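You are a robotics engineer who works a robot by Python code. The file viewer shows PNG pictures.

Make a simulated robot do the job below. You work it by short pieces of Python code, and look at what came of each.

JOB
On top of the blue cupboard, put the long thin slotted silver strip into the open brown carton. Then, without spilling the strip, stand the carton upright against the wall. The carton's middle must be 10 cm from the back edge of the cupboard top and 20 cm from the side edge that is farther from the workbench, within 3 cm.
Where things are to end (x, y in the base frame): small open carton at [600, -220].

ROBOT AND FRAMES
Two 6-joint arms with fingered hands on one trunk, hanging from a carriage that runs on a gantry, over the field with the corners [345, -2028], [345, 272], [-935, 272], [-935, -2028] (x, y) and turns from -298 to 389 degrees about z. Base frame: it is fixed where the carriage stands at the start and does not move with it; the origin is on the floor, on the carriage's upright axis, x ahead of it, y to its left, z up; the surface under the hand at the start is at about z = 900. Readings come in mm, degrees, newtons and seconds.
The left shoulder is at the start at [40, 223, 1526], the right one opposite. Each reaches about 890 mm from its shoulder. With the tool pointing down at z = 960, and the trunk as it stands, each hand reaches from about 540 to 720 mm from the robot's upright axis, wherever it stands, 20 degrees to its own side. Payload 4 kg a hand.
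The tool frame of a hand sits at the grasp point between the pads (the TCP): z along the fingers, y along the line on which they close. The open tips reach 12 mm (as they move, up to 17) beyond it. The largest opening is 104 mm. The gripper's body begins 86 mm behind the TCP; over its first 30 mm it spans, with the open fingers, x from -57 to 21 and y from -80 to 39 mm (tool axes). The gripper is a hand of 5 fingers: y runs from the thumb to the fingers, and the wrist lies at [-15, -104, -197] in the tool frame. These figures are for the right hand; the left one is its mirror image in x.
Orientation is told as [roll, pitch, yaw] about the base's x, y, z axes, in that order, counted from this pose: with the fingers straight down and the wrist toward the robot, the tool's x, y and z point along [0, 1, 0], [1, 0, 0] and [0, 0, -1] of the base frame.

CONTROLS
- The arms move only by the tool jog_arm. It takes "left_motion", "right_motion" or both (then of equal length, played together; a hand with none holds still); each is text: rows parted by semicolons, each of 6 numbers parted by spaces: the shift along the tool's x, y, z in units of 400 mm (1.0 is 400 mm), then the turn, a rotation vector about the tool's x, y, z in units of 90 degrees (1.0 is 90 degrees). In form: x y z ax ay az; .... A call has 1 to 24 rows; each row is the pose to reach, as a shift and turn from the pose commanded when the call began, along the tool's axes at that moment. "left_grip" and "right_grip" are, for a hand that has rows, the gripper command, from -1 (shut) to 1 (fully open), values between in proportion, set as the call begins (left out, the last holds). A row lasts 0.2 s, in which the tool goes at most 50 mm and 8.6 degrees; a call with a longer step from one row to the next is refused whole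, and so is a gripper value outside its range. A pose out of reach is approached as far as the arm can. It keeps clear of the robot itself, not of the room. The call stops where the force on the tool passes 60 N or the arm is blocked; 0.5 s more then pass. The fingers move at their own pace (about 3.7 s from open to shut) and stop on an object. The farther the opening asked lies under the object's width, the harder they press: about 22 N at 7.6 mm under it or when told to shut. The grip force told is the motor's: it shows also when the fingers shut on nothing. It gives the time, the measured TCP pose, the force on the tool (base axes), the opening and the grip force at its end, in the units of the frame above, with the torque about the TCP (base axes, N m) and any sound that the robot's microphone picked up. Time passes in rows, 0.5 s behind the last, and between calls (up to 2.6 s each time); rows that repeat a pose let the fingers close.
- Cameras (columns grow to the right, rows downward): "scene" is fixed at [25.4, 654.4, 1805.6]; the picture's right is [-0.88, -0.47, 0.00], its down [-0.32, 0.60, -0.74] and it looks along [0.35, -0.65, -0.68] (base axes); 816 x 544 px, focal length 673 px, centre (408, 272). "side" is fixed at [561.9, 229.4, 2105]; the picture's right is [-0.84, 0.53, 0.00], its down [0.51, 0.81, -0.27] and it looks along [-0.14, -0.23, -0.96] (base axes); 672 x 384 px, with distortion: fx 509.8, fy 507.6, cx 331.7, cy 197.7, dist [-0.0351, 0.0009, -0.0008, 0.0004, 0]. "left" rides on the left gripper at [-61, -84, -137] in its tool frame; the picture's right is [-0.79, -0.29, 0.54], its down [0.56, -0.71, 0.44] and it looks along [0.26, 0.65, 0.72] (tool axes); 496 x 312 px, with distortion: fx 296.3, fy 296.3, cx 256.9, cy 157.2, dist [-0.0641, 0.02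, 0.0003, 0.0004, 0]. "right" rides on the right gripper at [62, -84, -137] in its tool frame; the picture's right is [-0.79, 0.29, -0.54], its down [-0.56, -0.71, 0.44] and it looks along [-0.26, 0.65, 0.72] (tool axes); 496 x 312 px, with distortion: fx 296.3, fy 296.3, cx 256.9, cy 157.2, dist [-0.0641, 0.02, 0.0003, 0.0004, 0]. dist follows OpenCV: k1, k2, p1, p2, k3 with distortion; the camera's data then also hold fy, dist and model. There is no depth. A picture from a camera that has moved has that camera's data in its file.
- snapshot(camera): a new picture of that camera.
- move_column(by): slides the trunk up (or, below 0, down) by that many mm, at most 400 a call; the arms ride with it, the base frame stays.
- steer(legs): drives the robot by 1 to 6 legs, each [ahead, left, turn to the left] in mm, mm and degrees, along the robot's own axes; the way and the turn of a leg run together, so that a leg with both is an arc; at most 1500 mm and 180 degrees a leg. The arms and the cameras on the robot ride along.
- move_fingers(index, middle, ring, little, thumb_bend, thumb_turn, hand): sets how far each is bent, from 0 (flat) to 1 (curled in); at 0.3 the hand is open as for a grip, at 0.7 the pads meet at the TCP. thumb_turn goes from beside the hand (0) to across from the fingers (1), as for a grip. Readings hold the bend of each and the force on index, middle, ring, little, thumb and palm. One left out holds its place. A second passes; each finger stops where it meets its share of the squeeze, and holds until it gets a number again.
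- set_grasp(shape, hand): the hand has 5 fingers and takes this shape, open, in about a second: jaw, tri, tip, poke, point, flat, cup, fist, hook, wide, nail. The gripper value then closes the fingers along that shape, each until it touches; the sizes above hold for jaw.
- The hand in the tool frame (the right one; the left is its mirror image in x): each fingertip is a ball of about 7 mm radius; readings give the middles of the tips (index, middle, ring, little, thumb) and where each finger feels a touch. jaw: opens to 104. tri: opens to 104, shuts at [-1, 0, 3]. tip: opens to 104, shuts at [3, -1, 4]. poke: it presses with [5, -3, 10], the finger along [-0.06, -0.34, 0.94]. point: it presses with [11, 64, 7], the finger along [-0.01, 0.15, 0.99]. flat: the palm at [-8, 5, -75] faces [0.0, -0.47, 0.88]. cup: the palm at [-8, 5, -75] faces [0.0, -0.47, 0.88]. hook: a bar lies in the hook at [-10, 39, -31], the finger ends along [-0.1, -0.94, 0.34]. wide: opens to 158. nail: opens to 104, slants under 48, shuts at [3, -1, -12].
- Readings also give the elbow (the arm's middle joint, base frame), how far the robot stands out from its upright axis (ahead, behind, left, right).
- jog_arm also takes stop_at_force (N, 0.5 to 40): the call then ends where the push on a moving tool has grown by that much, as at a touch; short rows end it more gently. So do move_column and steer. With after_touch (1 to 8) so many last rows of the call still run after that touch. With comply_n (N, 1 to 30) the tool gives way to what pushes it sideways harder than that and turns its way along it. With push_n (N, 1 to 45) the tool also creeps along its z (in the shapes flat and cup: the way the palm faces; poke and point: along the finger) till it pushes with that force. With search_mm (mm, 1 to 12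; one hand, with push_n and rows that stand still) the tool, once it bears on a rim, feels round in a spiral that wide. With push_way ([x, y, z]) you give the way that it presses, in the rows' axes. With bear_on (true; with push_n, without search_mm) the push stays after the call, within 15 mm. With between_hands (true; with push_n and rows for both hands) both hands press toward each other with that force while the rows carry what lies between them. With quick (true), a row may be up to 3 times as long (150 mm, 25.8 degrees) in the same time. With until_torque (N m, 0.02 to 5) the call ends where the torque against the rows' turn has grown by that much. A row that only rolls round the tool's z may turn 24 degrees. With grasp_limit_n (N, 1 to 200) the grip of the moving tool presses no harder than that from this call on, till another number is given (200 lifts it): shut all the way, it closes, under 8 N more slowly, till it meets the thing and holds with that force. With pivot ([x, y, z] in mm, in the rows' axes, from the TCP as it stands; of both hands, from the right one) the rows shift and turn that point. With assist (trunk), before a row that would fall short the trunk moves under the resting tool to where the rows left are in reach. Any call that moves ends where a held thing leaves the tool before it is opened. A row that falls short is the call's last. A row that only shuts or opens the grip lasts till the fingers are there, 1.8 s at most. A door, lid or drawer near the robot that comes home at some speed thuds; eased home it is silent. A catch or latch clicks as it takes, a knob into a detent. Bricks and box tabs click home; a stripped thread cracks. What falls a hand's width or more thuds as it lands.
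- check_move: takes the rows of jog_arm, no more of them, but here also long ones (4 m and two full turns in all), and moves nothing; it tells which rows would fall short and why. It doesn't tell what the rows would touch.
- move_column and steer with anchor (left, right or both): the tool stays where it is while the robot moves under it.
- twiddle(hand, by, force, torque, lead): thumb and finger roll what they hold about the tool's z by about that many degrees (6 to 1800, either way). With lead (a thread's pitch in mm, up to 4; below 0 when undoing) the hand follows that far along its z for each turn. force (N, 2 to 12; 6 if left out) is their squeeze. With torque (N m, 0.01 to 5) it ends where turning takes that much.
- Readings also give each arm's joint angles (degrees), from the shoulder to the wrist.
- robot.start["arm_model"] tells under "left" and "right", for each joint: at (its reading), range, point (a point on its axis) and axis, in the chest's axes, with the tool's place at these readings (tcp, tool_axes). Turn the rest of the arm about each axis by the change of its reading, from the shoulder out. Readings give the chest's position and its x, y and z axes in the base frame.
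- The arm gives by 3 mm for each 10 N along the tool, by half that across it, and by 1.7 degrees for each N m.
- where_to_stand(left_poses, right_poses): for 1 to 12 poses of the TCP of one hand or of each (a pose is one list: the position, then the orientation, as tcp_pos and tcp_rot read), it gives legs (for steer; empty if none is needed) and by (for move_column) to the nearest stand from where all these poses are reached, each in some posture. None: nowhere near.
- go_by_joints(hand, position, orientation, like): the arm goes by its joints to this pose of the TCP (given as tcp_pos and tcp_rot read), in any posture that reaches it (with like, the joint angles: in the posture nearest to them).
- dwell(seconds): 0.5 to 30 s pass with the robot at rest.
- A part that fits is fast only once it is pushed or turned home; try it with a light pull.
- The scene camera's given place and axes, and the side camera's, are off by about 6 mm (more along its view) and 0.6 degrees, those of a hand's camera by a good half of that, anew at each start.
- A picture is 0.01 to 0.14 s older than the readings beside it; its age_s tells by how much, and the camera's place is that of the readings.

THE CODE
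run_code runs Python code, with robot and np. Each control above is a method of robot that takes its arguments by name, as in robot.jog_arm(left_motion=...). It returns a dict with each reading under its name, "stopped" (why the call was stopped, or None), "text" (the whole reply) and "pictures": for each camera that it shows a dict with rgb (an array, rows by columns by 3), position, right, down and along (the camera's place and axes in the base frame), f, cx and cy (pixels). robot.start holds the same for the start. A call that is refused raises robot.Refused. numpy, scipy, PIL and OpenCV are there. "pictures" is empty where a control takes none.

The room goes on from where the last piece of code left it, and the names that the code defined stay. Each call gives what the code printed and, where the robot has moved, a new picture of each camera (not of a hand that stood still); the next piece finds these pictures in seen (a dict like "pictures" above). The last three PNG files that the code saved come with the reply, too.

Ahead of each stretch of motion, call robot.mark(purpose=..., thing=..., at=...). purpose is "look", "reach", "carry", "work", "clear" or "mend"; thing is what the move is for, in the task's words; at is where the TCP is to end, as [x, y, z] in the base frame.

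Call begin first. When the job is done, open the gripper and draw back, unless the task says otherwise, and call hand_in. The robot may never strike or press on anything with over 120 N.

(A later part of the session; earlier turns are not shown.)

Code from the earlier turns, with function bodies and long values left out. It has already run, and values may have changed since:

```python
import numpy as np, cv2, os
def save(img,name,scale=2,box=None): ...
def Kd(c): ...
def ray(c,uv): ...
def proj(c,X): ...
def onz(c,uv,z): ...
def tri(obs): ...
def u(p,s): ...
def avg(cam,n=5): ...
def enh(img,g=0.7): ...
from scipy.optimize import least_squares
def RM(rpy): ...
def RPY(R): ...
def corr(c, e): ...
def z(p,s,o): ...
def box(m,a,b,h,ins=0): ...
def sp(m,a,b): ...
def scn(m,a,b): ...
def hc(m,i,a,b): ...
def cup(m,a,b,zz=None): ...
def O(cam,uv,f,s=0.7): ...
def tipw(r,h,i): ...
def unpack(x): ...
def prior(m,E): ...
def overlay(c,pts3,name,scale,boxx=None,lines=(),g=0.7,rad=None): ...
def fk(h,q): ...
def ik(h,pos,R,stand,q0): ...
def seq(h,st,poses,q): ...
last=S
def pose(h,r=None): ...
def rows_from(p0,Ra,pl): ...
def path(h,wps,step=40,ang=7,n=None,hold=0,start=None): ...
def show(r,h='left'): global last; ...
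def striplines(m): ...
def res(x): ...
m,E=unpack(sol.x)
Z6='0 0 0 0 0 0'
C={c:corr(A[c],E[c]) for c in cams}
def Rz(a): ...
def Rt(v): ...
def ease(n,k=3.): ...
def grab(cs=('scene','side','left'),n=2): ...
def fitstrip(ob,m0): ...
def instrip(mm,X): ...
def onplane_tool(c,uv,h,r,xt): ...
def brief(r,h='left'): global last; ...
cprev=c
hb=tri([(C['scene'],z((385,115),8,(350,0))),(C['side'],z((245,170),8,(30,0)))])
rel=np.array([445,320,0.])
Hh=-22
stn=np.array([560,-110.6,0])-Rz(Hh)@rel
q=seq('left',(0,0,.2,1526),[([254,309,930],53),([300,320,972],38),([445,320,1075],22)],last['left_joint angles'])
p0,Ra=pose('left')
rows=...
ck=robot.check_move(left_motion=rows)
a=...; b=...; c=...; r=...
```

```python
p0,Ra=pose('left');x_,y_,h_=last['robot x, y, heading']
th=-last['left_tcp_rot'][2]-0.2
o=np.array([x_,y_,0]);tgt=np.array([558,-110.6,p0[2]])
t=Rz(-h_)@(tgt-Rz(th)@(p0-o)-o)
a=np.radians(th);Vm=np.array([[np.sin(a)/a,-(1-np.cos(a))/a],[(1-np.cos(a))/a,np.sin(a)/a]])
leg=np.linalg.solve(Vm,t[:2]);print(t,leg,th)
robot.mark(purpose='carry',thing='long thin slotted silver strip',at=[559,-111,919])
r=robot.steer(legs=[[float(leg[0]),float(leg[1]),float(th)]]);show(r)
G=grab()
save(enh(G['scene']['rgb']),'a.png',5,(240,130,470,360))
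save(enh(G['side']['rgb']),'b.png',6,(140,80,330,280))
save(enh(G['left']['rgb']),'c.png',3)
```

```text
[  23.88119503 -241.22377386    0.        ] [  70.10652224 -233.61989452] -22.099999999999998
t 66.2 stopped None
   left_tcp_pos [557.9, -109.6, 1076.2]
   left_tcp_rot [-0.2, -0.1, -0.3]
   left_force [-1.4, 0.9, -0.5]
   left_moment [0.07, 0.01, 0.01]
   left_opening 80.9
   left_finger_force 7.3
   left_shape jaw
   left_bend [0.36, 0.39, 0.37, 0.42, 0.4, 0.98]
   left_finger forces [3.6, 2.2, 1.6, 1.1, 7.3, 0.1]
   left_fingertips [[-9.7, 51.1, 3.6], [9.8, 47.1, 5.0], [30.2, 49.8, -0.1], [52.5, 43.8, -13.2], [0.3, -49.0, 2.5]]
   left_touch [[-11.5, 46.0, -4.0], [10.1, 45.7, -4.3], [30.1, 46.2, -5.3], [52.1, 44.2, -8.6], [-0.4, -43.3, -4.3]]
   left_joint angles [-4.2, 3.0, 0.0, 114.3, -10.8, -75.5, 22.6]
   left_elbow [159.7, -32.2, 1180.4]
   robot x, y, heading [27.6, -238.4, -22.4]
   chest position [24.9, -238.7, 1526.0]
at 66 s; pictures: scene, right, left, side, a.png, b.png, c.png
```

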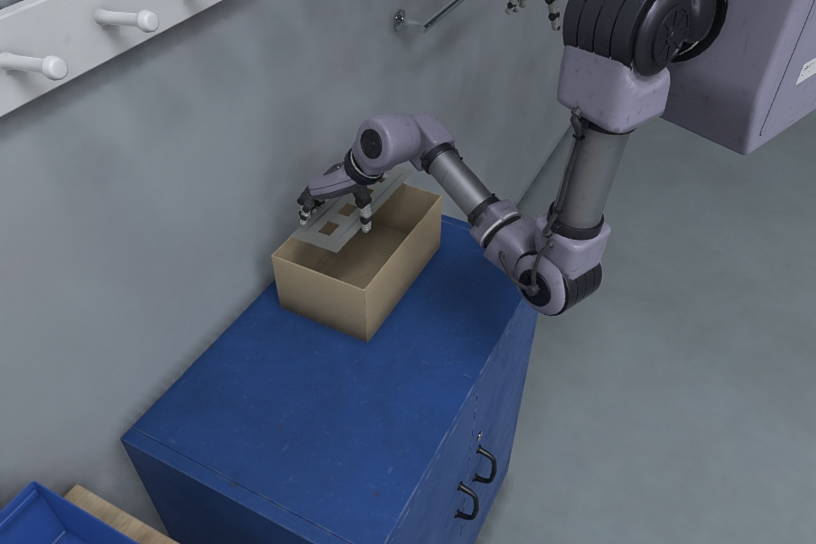

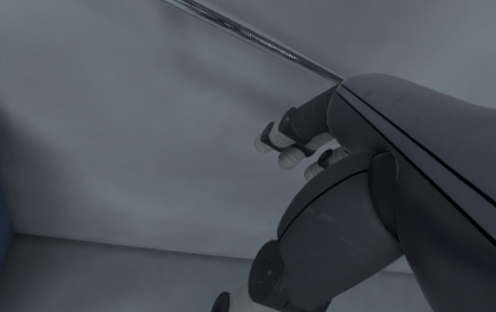

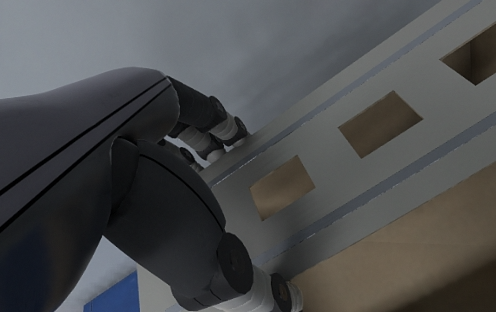

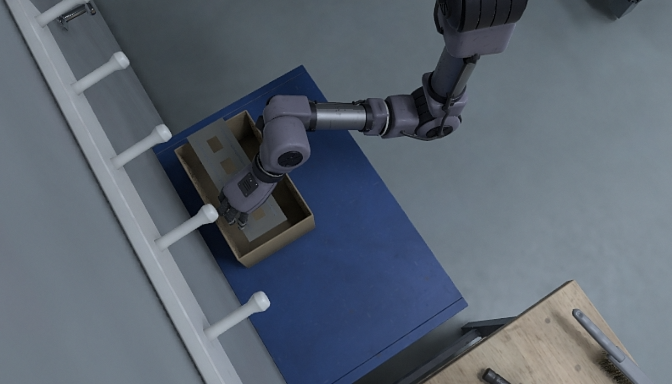

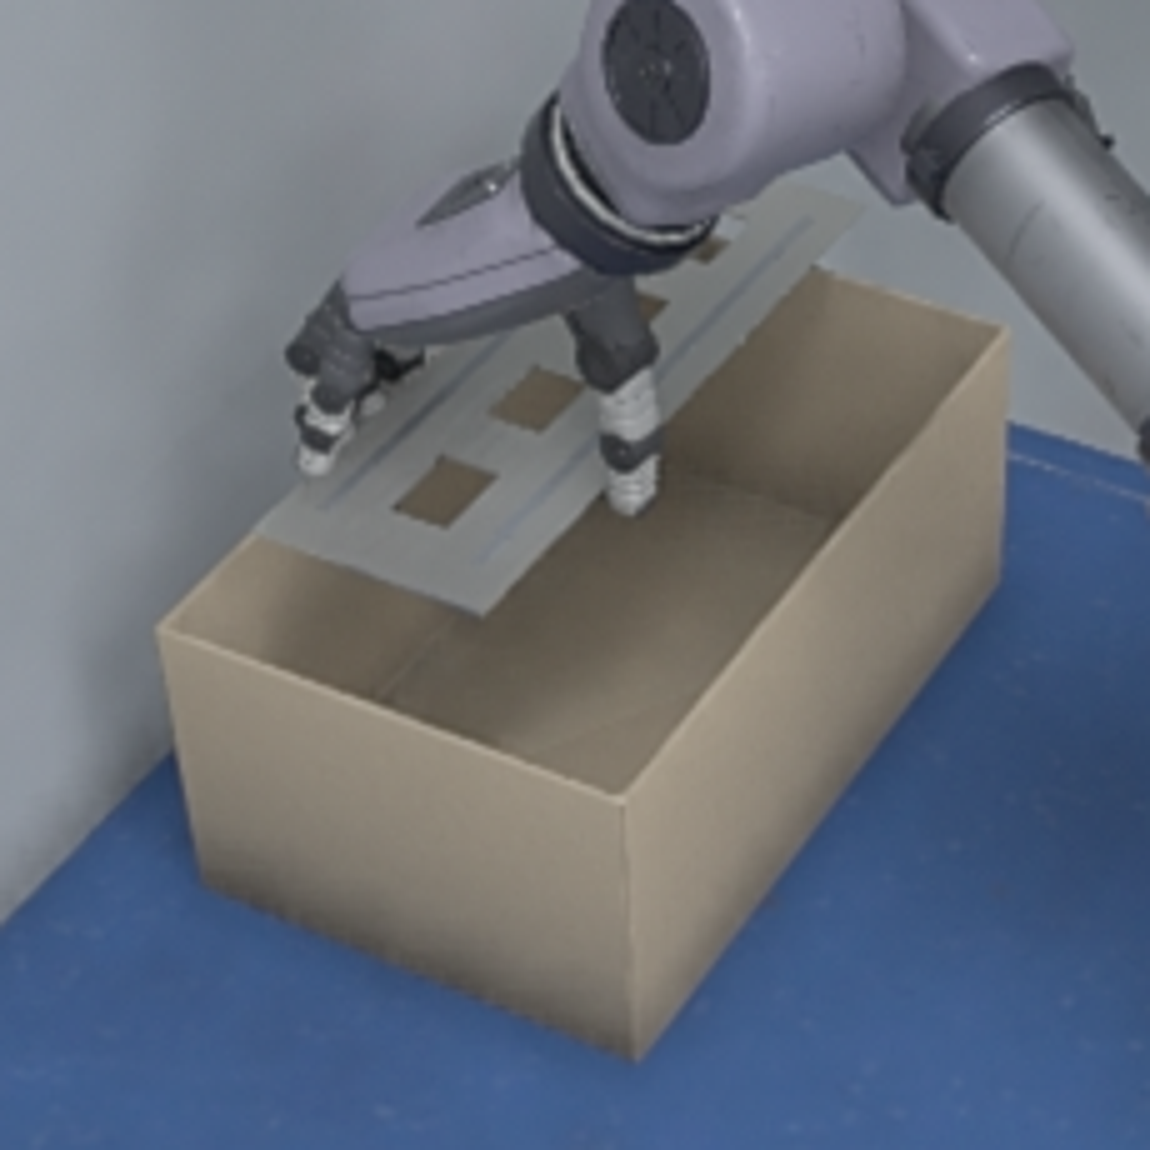

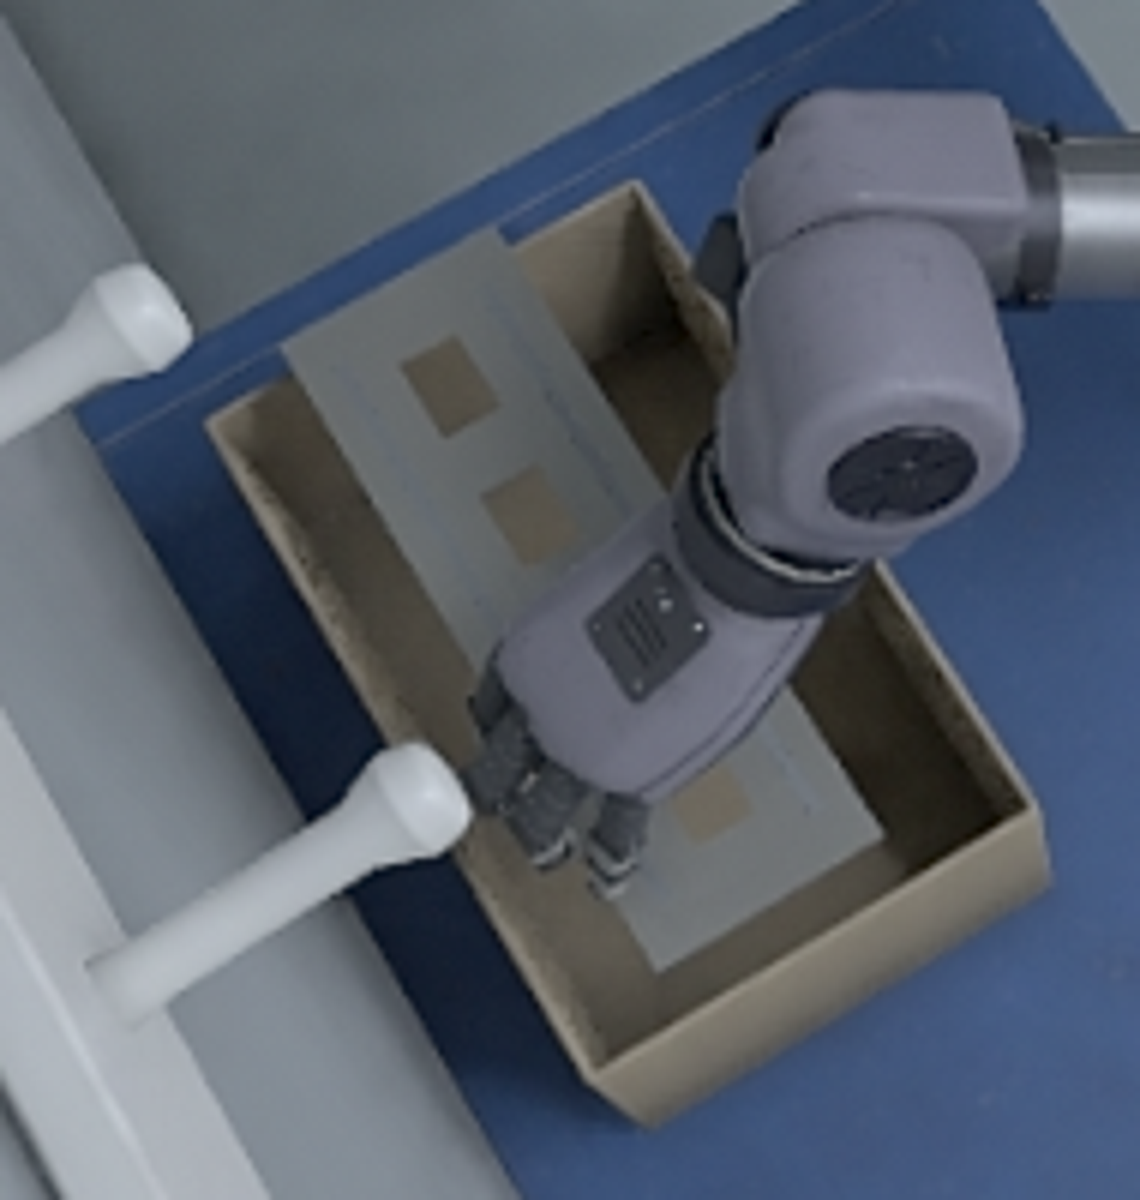

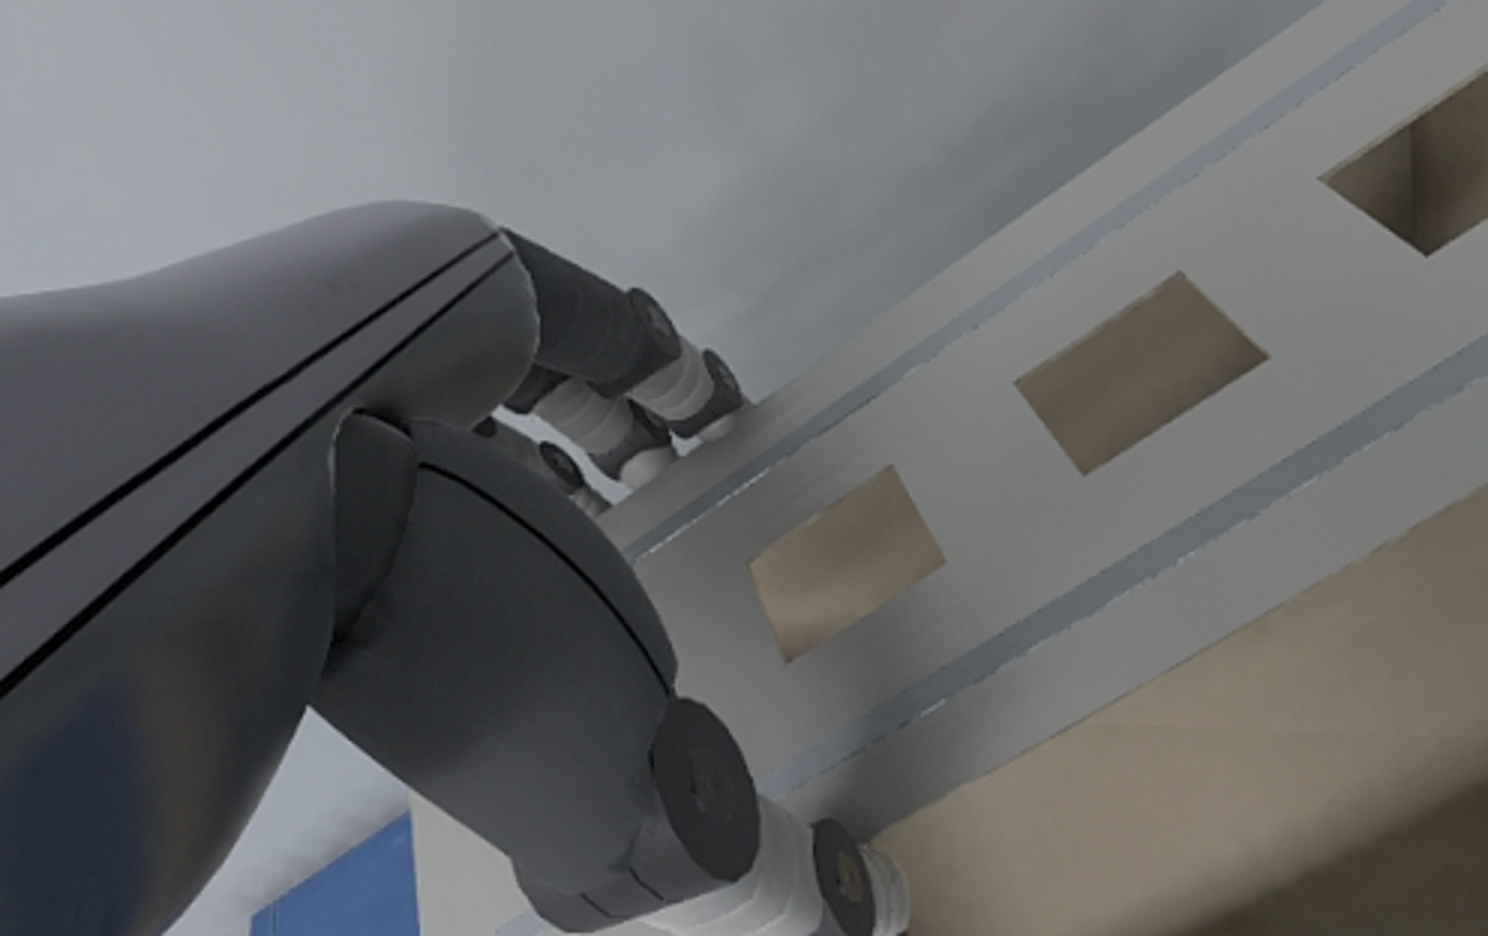

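```python
mz=dict(m);mz.update(sx=0,sy=0,syaw=0,zt=-1)
ob=[(G['scene'],z(p,5,(240,130)),a) for p,a in [((485,616),(-1,1)),((252,533),(1,1)),((871,207),(-1,-1)),((392,507),(3,1,1)),((446,528),(3,-1,1)),((497,476),(3,-1,-1)),((444,454),(3,1,-1))]]
ob+=[(G['side'],z(p,6,(140,80)),a) for p,a in [((280,345),(1,-1)),((495,225),(-1,-1)),((887,837),(-1,1)),((658,973),(1,1))]]
obl=[(G['left'],u(p,3),a) for p,a in [((1013,382),(1,1,1)),((1181,270),(1,1,-1)),((1271,356),(1,-1,-1)),((1085,476),(1,-1,1)),((748,563),(2,1,1)),((892,464),(2,1,-1)),((947,562),(2,-1,-1)),((786,663),(2,-1,1)),((1317,178),(0,1,1)),((1426,256),(0,-1,1))]]
for oo in (ob,obl,ob+obl):
    def W(x,a): return x[:3]+Rt(x[3:])@(scn(mz,*a) if len(a)==2 else hc(mz,*a))
    s=least_squares(lambda x:np.concatenate([proj(c,W(x,a))[0]-np.array(uv) for c,uv,a in oo]),[559,-161,1078,2,0,0])
    print(s.x.round(1),s.fun.std().round(2),[W(s.x,a).round(1) for a in [(1,1),(-1,1),(1,-1),(-1,-1)]])
print([box(m,a,b,1,3).round(1) for a,b in [(1,1),(-1,1),(1,-1),(-1,-1)]])
```

```text
[ 5.5890e+02 -1.6070e+02  1.0803e+03  2.2000e+00 -9.0000e-01  4.0000e-01] 0.37 [array([ 603. ,  -20.9, 1086.3]), array([ 512.7,  -21.5, 1084.9]), array([ 605. , -300. , 1075.6]), array([ 514.7, -300.5, 1074.2])]
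[ 5.6030e+02 -1.6080e+02  1.0804e+03  1.8000e+00 -1.4000e+00  2.0000e-01] 0.23 [array([ 604.9,  -21.1, 1085.8]), array([ 514.7,  -21.3, 1083.6]), array([ 606. , -300.2, 1077.3]), array([ 515.7, -300.5, 1075.1])]
[ 5.6000e+02 -1.6080e+02  1.0807e+03  2.0000e+00 -1.3000e+00  5.0000e-01] 0.43 [array([ 603.9,  -20.9, 1086.7]), array([ 513.6,  -21.6, 1084.5]), array([ 606.4, -300. , 1076.9]), array([ 516.1, -300.8, 1074.7])]
[array([ 643.4,  -17. , 1031.1]), array([ 461.2,  -16.2, 1031.1]), array([ 642.3, -307.1, 1031.1]), array([ 460. , -306.3, 1031.1])]
at 66 s; pictures: none, as the robot has not moved
```

```python
cprev=G['left']
Rp=RM([1.5,0,-0.6])
r=robot.jog_arm(left_motion=path('left',[([558.5,-110.7,1045],Rp)],n=5));brief(r)
p0,Ra=pose('left')
if abs(p0[1]+110.7)<3:
    r=robot.jog_arm(left_motion=path('left',[([559,-110.7,1040],Rp),([559,-110.7,1005],Rp)],n=6),stop_at_force=3);brief(r)
G=grab()
a=cprev['rgb'].mean(2);b=G['left']['rgb'].mean(2)
save(enh(np.stack([a,b,b],2),.55),'c.png',2)
save(enh(G['scene']['rgb']),'a.png',4,(240,130,470,360))
```

```text
t 67.7 None 
  pos [559.3, -111.7, 1044.4] [1.3, 0.0, -0.4] F [0.3, -0.6, -0.6] None M [0.07, -0.02, -0.04] 
  open 80.9 ff [3.8, 2.1, 1.6, 1.1, 7.4, 0.0] touch [[-10.6, 47.0, -4.6], [9.5, 45.8, -4.1], [29.7, 46.1, -4.8], [51.7, 44.4, -7.7], [0.5, -43.3, -3.3]] 
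  tips [[-9.7, 51.1, 3.6], [9.8, 47.1, 5.0], [30.2, 49.8, -0.1], [52.5, 43.8, -13.2], [0.3, -49.0, 2.5]] []
t 69.9 None 
  pos [558.2, -112.3, 1005.4] [1.5, 0.0, -1.0] F [0.3, -0.4, -1.8] None M [0.04, -0.02, 0.03] 
  open 80.9 ff [4.3, 2.3, 1.6, 1.2, 7.8, 0.0] touch [[-11.6, 46.4, -3.9], [9.8, 46.8, -3.7], [29.9, 46.2, -4.5], [51.5, 41.9, -7.5], [0.3, -44.1, -4.3]] 
  tips [[-9.7, 51.1, 3.6], [9.8, 47.1, 5.0], [30.2, 49.8, -0.1], [52.3, 41.2, -11.7], [0.3, -49.0, 2.5]] []
at 70 s; pictures: scene, left, side, c.png, a.png
```

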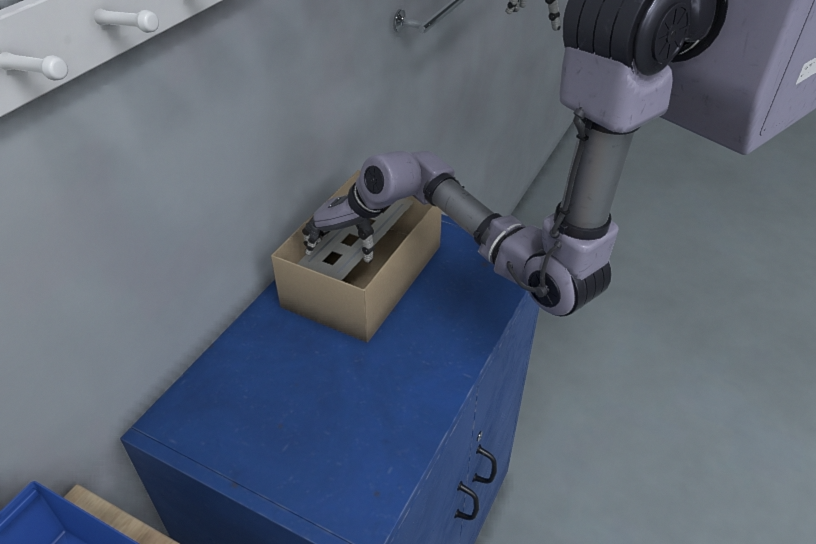

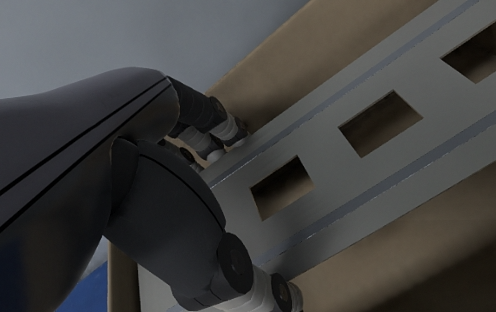

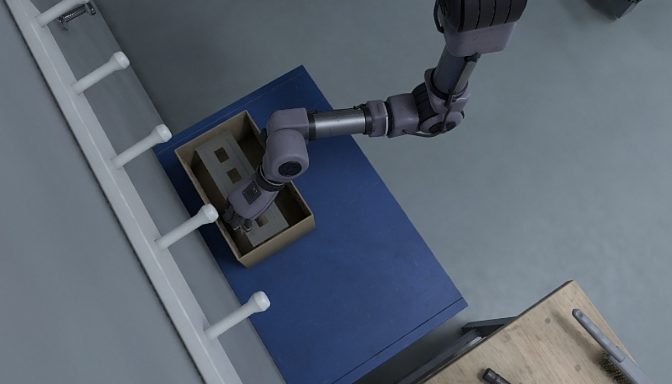

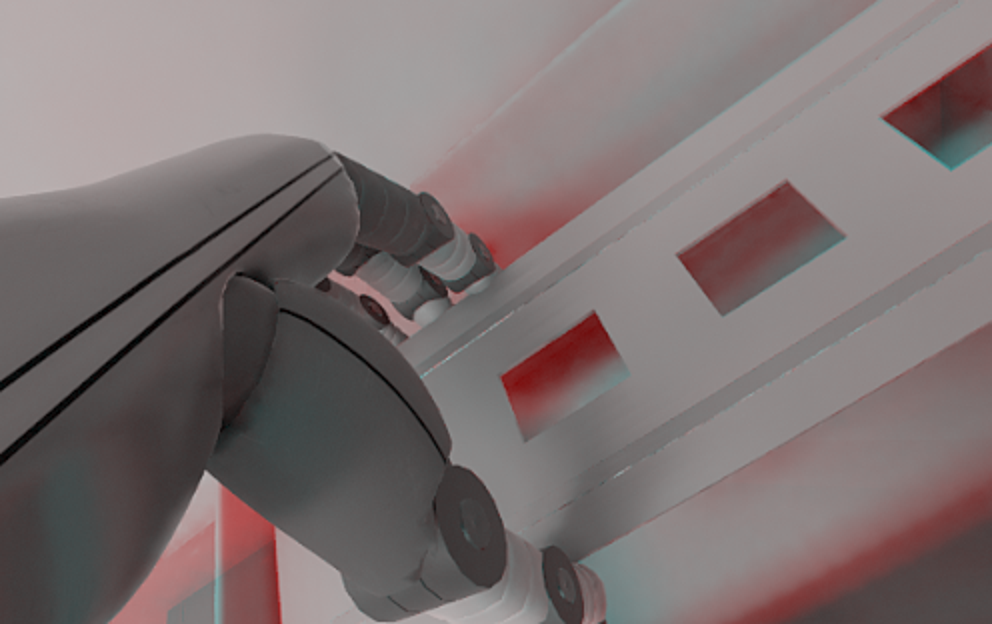

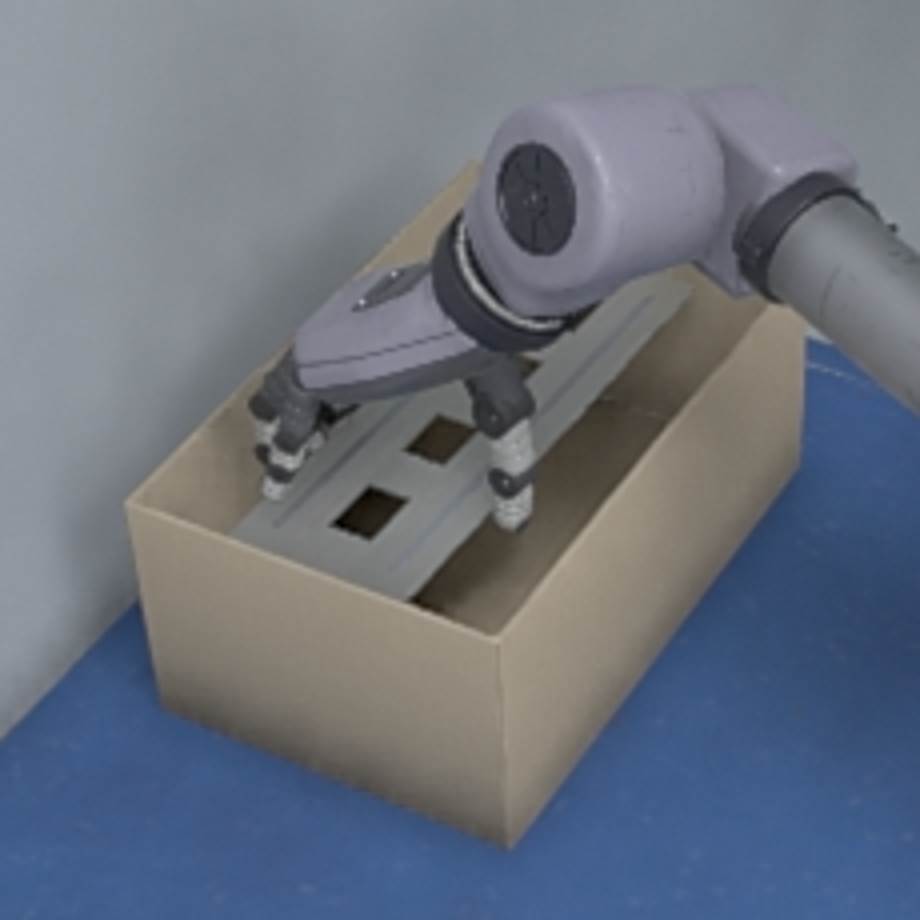

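```python
r=robot.jog_arm(left_motion=path('left',[([560,-111.3,920],Rp)],n=6),stop_at_force=3);brief(r)
if r['left_tcp_pos'][2]<930:
    robot.mark(purpose='clear',thing='long thin slotted silver strip',at=[555,-108,1050])
    r=robot.jog_arm(left_motion=Z6,left_grip=1);brief(r)
G=grab()
save(enh(G['left']['rgb'],.55),'c.png',2.5)
save(enh(G['side']['rgb']),'b.png',5,(140,80,330,280))
```

```text
t 73.8 None 
  pos [560.0, -110.0, 919.4] [1.6, 0.1, -0.4] F [-0.5, -0.3, -1.5] None M [0.04, 0.0, 0.0] 
  open 81.4 ff [4.3, 2.3, 1.8, 1.3, 7.4, 0.0] touch [[-10.6, 46.1, -4.1], [10.1, 45.4, -4.7], [30.4, 45.4, -5.0], [52.2, 42.1, -8.0], [-0.2, -44.8, -4.6]] 
  tips [[-9.7, 51.1, 3.6], [9.8, 47.1, 5.0], [30.2, 49.8, -0.1], [51.7, 43.3, -12.8], [0.3, -49.0, 2.5]] []
t 75.3 None 
  pos [560.0, -110.0, 919.5] [1.6, 0.1, -0.5] F [-0.2, -0.1, 0.0] [-0.17, 0.04, -0.36] M [-0.01, 0.0, -0.02] 
  open 104.1 ff [0.1, 0.0, 0.0, 0.0, 0.0, 0.0] touch None 
  tips [[-11.2, 58.9, 3.2], [9.8, 59.6, 4.3], [31.1, 60.2, 0.6], [53.4, 51.0, -16.1], [-0.7, -60.1, 1.1]] []
at 75 s; pictures: scene, left, side, c.png, b.png
```

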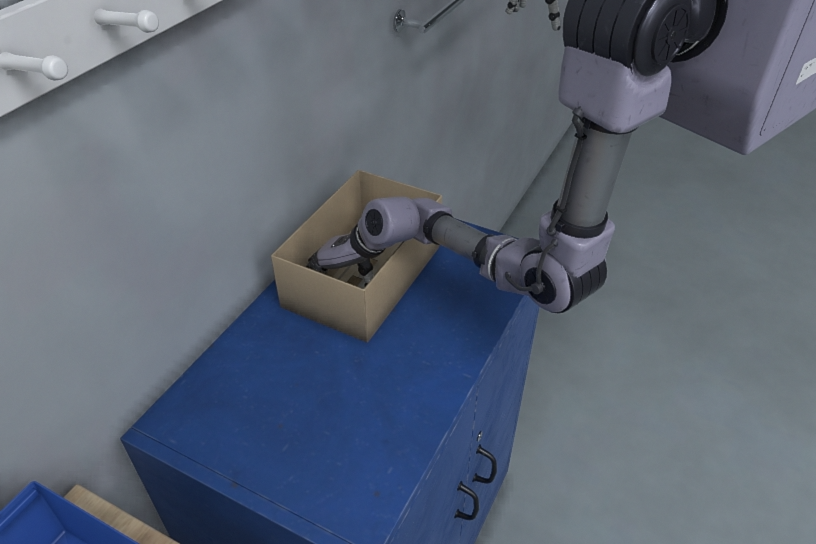

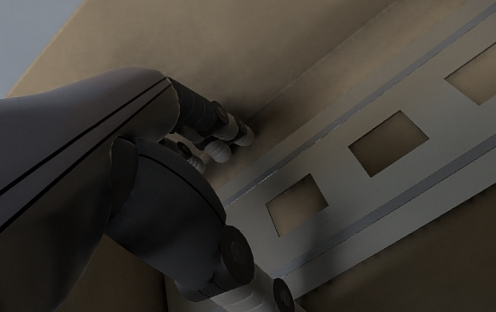

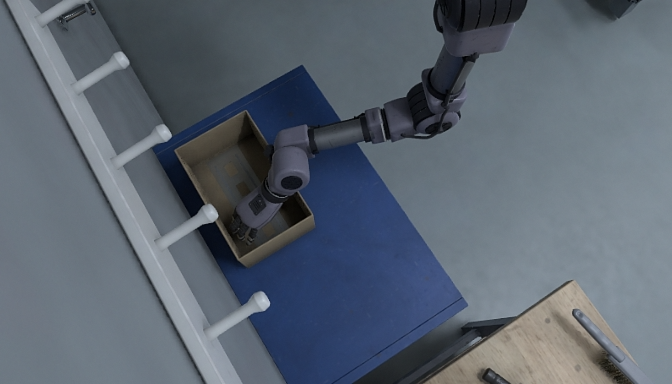

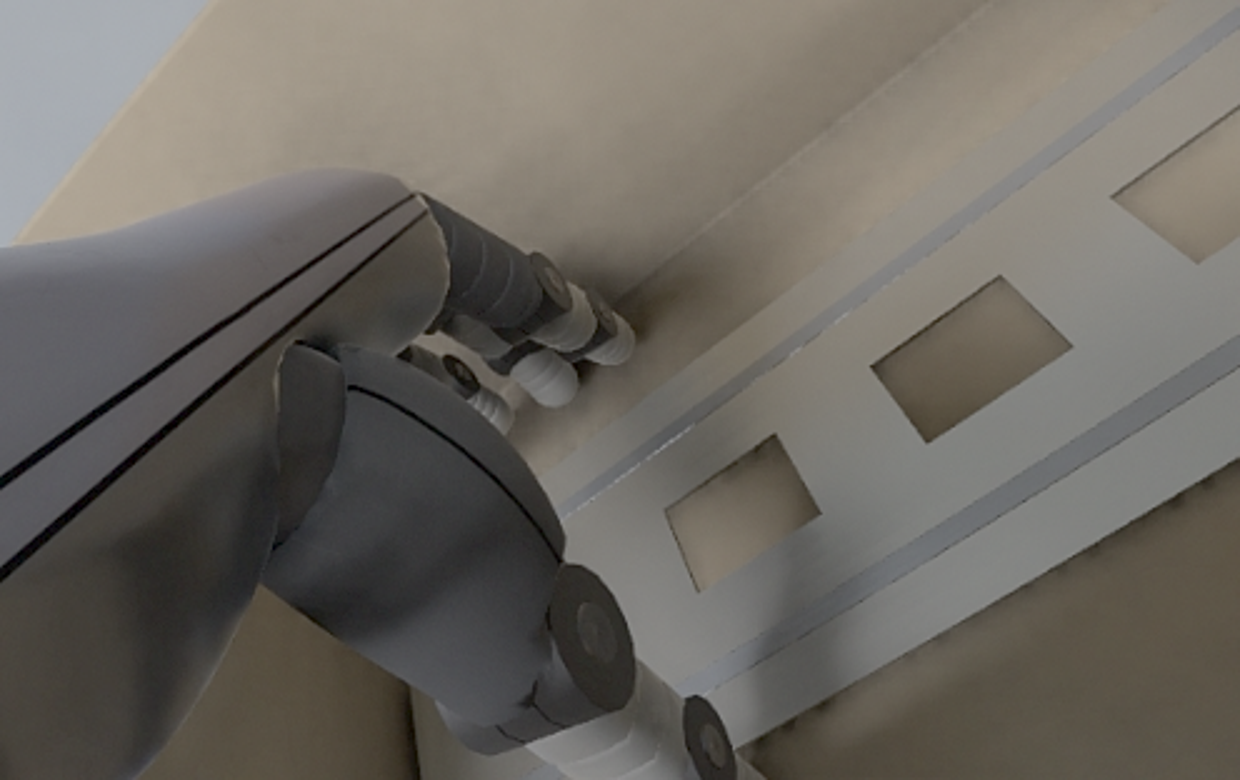

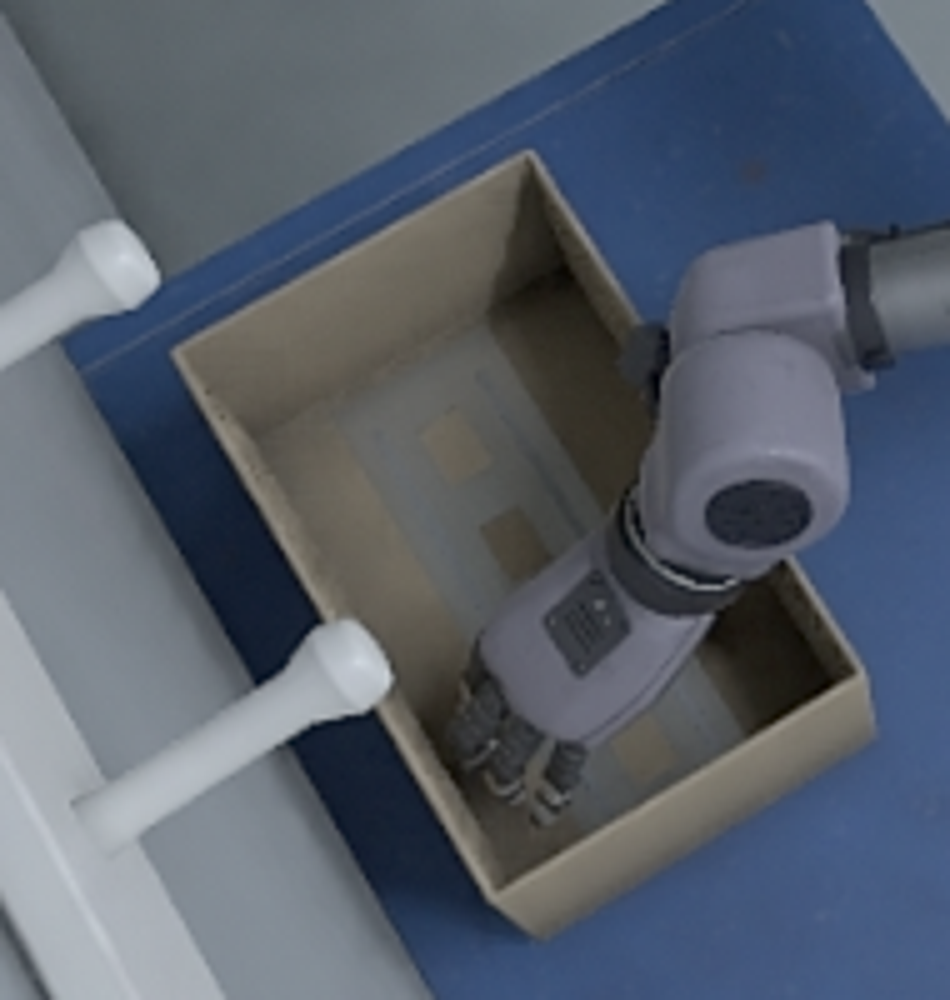

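```python
print('wall foot',onz(C['scene'],u((1010,447),2),0),onz(C['scene'],u((1120,280),2),0),onz(C['side'],z((640,245),8,(30,0)),0),onz(C['left'],u((1150,605),3),0))
R0_=RM([0,0,-0.2]);gp=np.array([459.5,-92,1004])
robot.mark(purpose='reach',thing='open brown carton',at=gp.tolist())
rows=path('left',[([552,-109,1010],R0_),([525,-103,1058],R0_),([478,-95,1060],R0_),([460,-92,1040],R0_),(gp,R0_)],step=28)
ck=robot.check_move(left_motion=rows);print(ck['text'])
if 'every row is in reach' in ck['text']:
    r=robot.jog_arm(left_motion=rows,left_grip=-0.15);brief(r)
    if r['stopped'] is None and max(r['left_finger forces'])<1:
        r=robot.jog_arm(left_motion=Z6+'; '+Z6,left_grip=-1,grasp_limit_n=12);brief(r)
```

```text
wall foot [  703.41081177 -1534.0480144      0.        ] [  705.20363496 -2285.09355268     0.        ] [  704.03094764 -1540.55425693     0.        ] [712.04739464 397.76657743   0.        ]
every row is in reach
left fingertips at the last pose, as now bent (base frame): [[518.0, -102.0, 1001.0], [519.0, -81.0, 1000.0], [520.0, -60.0, 1004.0], [511.0, -37.0, 1020.0], [400.0, -91.0, 1003.0]]
t 78.3 None 
  pos [460.1, -91.9, 1003.1] [0.1, -0.2, 0.0] F [0.1, 0.4, 0.2] None M [0.04, 0.02, -0.03] 
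  open 44.1 ff [0.0, 0.0, 0.0, 0.1, 0.0, 0.1] touch None 
  tips [[-7.8, 29.0, 3.6], [9.9, 28.3, 3.7], [28.4, 30.3, 0.0], [48.6, 30.3, -11.6], [0.2, -29.4, 2.8]] []
t 81.2 None 
  pos [460.5, -91.8, 1003.2] [0.1, -0.1, -0.3] F [-1.6, -0.8, 0.9] [0.22, -0.05, 0.13] M [-0.04, 0.04, -0.08] 
  open 0.1 ff [5.3, 1.3, 1.8, 2.1, 11.9, 0.0] touch [[-6.2, -0.2, 3.8], [10.4, 0.3, 3.2], [25.3, -1.2, 1.2], [43.8, -0.9, -11.4], [-0.2, -4.1, 2.5]] 
  tips [[-6.2, 3.8, 4.4], [9.7, 5.0, 3.7], [25.5, 5.1, 1.4], [44.4, 3.7, -11.4], [0.2, -10.7, 2.3]] []
at 81 s; pictures: scene, left, side
```

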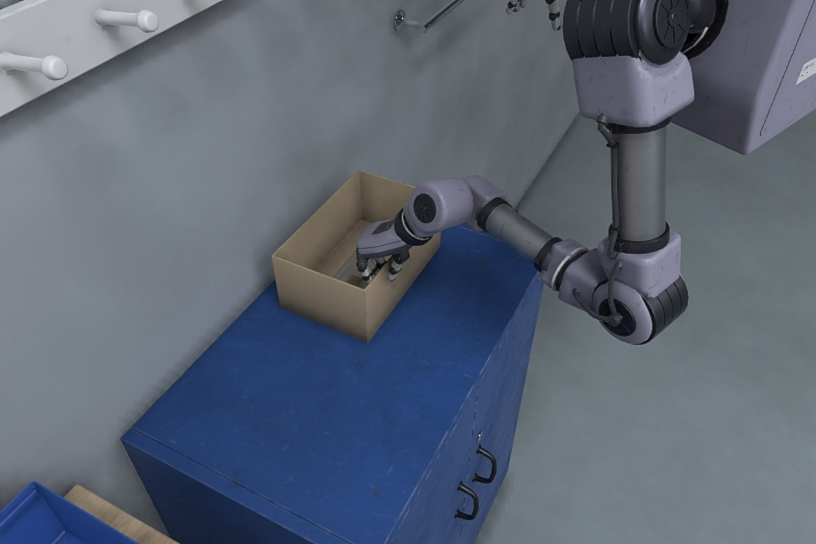

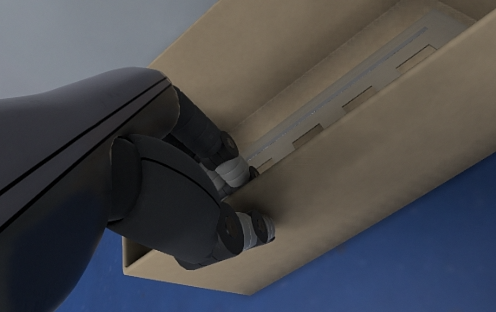

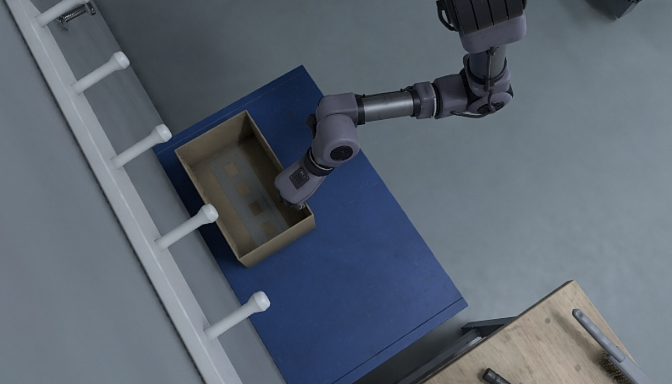

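```python
p0,Ra=pose('left');d=np.array([603.5-m['bx'],-216.5-m['by'],0.5])
robot.mark(purpose='carry',thing='open brown carton',at=[float(v) for v in p0+d+[5,0,0]])
rows=path('left',[(p0+d,Ra)],n=8)
ck=robot.check_move(left_motion=rows);print(ck['text'])
if 'every row is in reach' in ck['text']:
    r=robot.jog_arm(left_motion=rows);brief(r)
G=grab()
def boxlines(mm):
    cs=[(1,1),(1,-1),(-1,-1),(-1,1)]
    return [(box(mm,*cs[i],1),box(mm,*cs[(i+1)%4],1)) for i in range(4)]+[(box(mm,-1,1,0),box(mm,*a,0)) for a in [(1,1),(-1,-1)]]
mb=dict(m);dd=pose('left')[0]-p0;mb['bx']+=dd[0];mb['by']+=dd[1];print(mb['bx'],mb['by'])
overlay(G['scene'],[],'a.png',5,(240,130,470,360),lines=boxlines(mb))
overlay(G['side'],[],'b.png',6,(120,80,310,280),lines=boxlines(mb))
```

```text
every row is in reach
left fingertips at the last pose, as now bent (base frame): [[516.0, -152.0, 1001.0], [517.0, -136.0, 1002.0], [517.0, -120.0, 1004.0], [516.0, -102.0, 1017.0], [502.0, -146.0, 1002.0]]
t 83.2 None 
  pos [512.1, -146.1, 1004.8] [0.2, -0.1, -0.2] F [-1.9, 1.2, -0.7] None M [0.01, -0.02, -0.06] 
  open 0.1 ff [5.5, 1.5, 2.3, 0.5, 10.8, 0.0] touch [[-5.9, -0.3, 3.2], [9.7, -0.3, 3.0], [25.8, -0.9, 1.6], [44.3, -0.4, -12.9], [-0.4, -4.2, 2.8]] 
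  tips [[-5.5, 5.7, 4.5], [9.8, 5.9, 3.1], [25.9, 4.2, 0.8], [44.4, 3.7, -11.4], [0.0, -8.9, 3.3]] []
603.3092031069579 -215.93928024276704
at 83 s; pictures: scene, left, side, a.png, b.png
```

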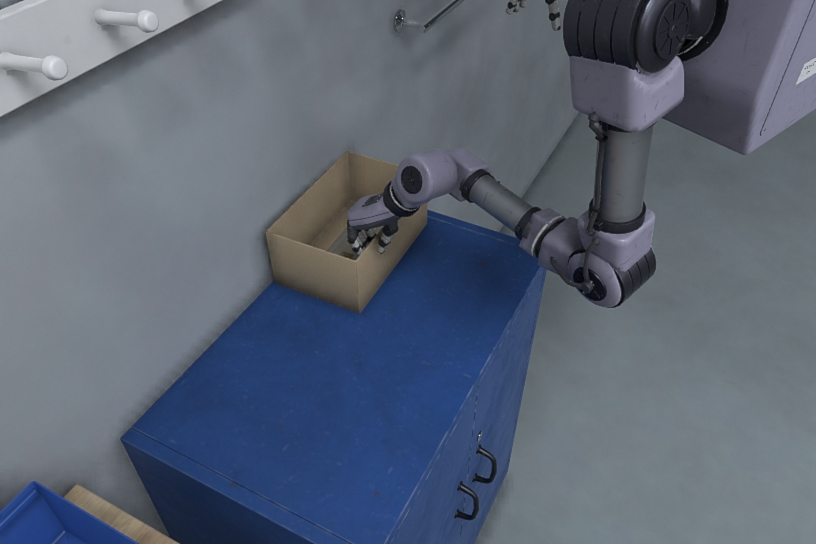

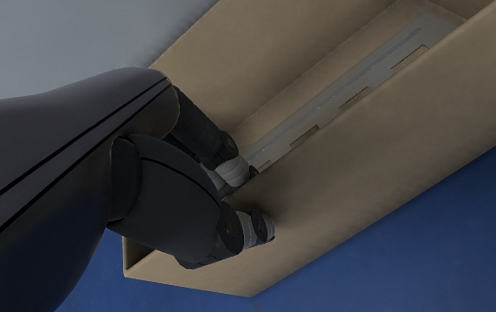

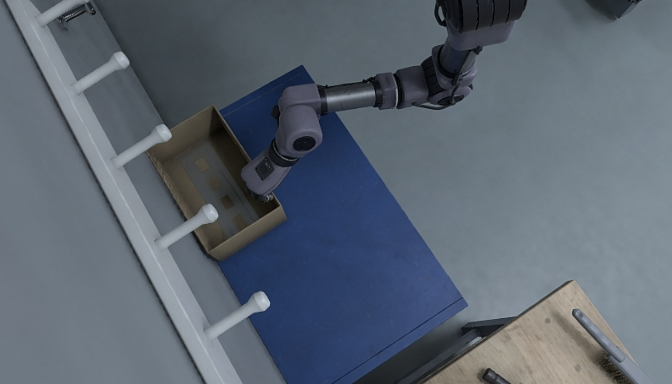

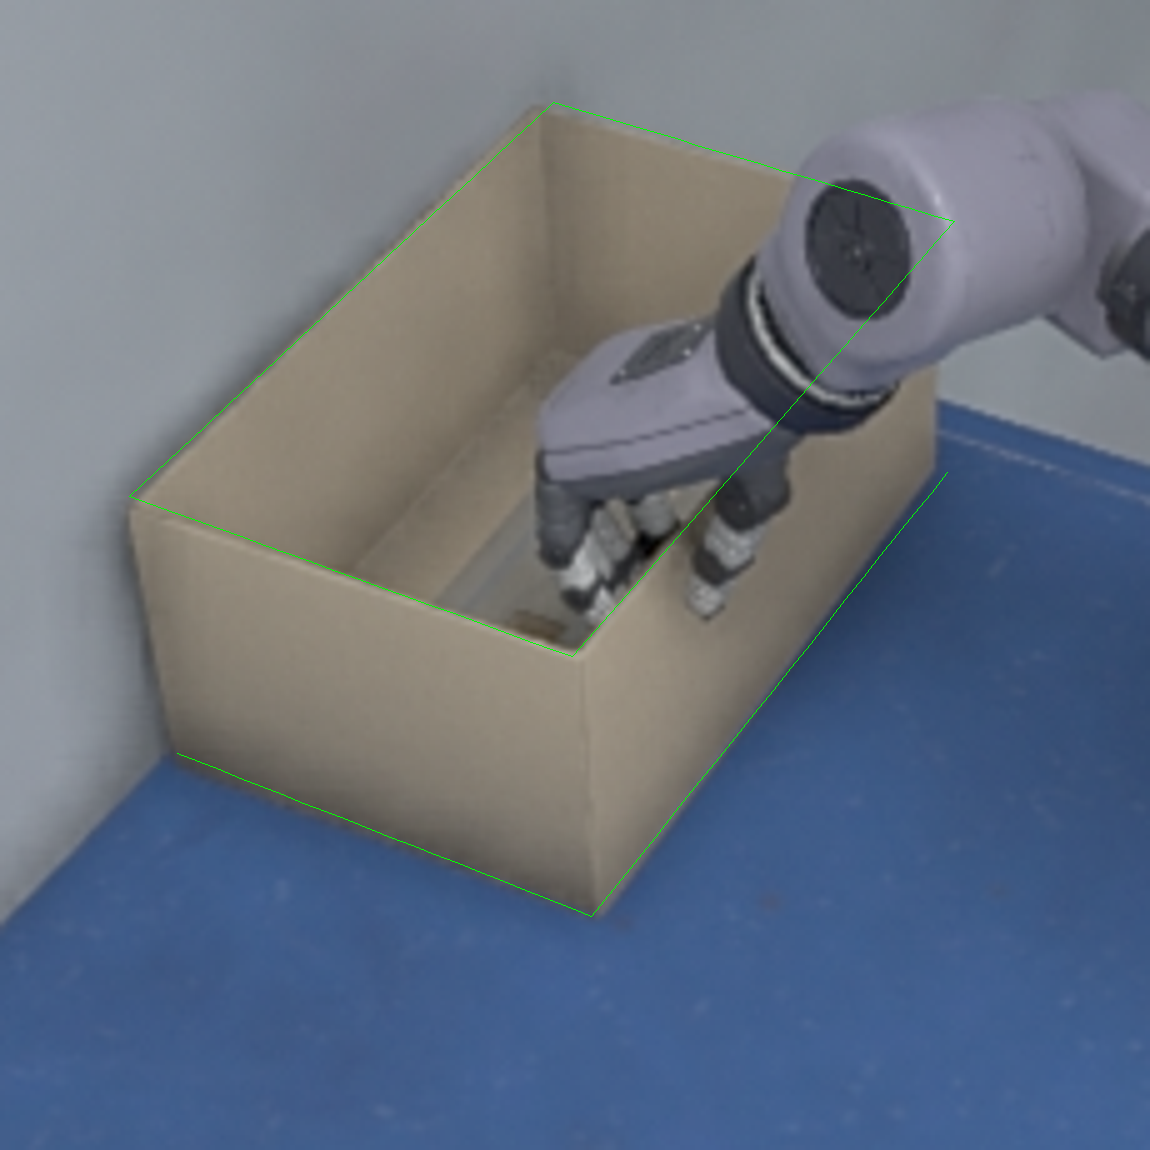

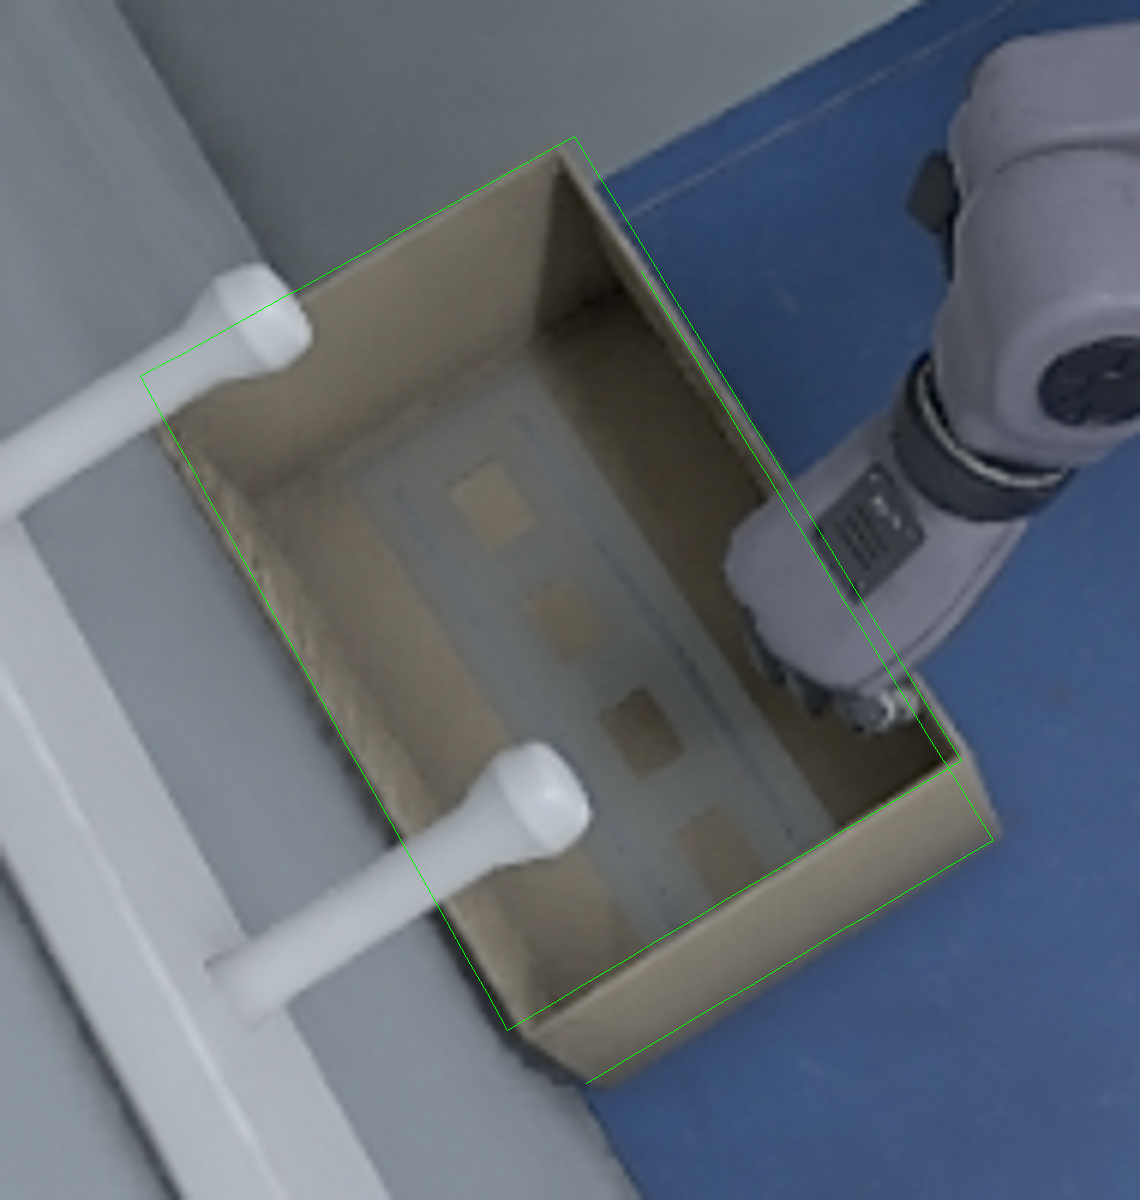

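```python
p0,Ra=pose('left')
r=robot.jog_arm(left_motion=path('left',[(p0+[8,-1,-1.5],Rz(-0.8)@Ra)],n=5),stop_at_force=3);brief(r)
G=grab()
mb=dict(m);mb.update(bx=609,by=-216,byaw=0)
overlay(G['scene'],[],'a.png',5,(240,130,470,360),lines=boxlines(mb))
overlay(G['side'],[],'b.png',6,(120,80,310,280),lines=boxlines(mb))
```

```text
t 84.4 None 
  pos [519.0, -147.6, 1002.8] [0.0, -0.1, -0.8] F [-2.7, 0.5, 0.2] None M [0.04, 0.03, -0.04] 
  open 0.1 ff [5.2, 1.1, 2.1, 0.6, 12.4, 0.1] touch [[-5.4, -0.1, 4.7], [9.9, -0.2, 2.5], [25.3, -1.1, 1.2], [44.3, -0.7, -12.2], [-0.1, -4.2, 2.5]] 
  tips [[-5.5, 5.7, 4.5], [10.2, 4.1, 2.8], [26.0, 5.1, 1.0], [43.8, 5.3, -11.8], [0.0, -8.9, 3.3]] []
at 84 s; pictures: scene, left, side, a.png, b.png
```

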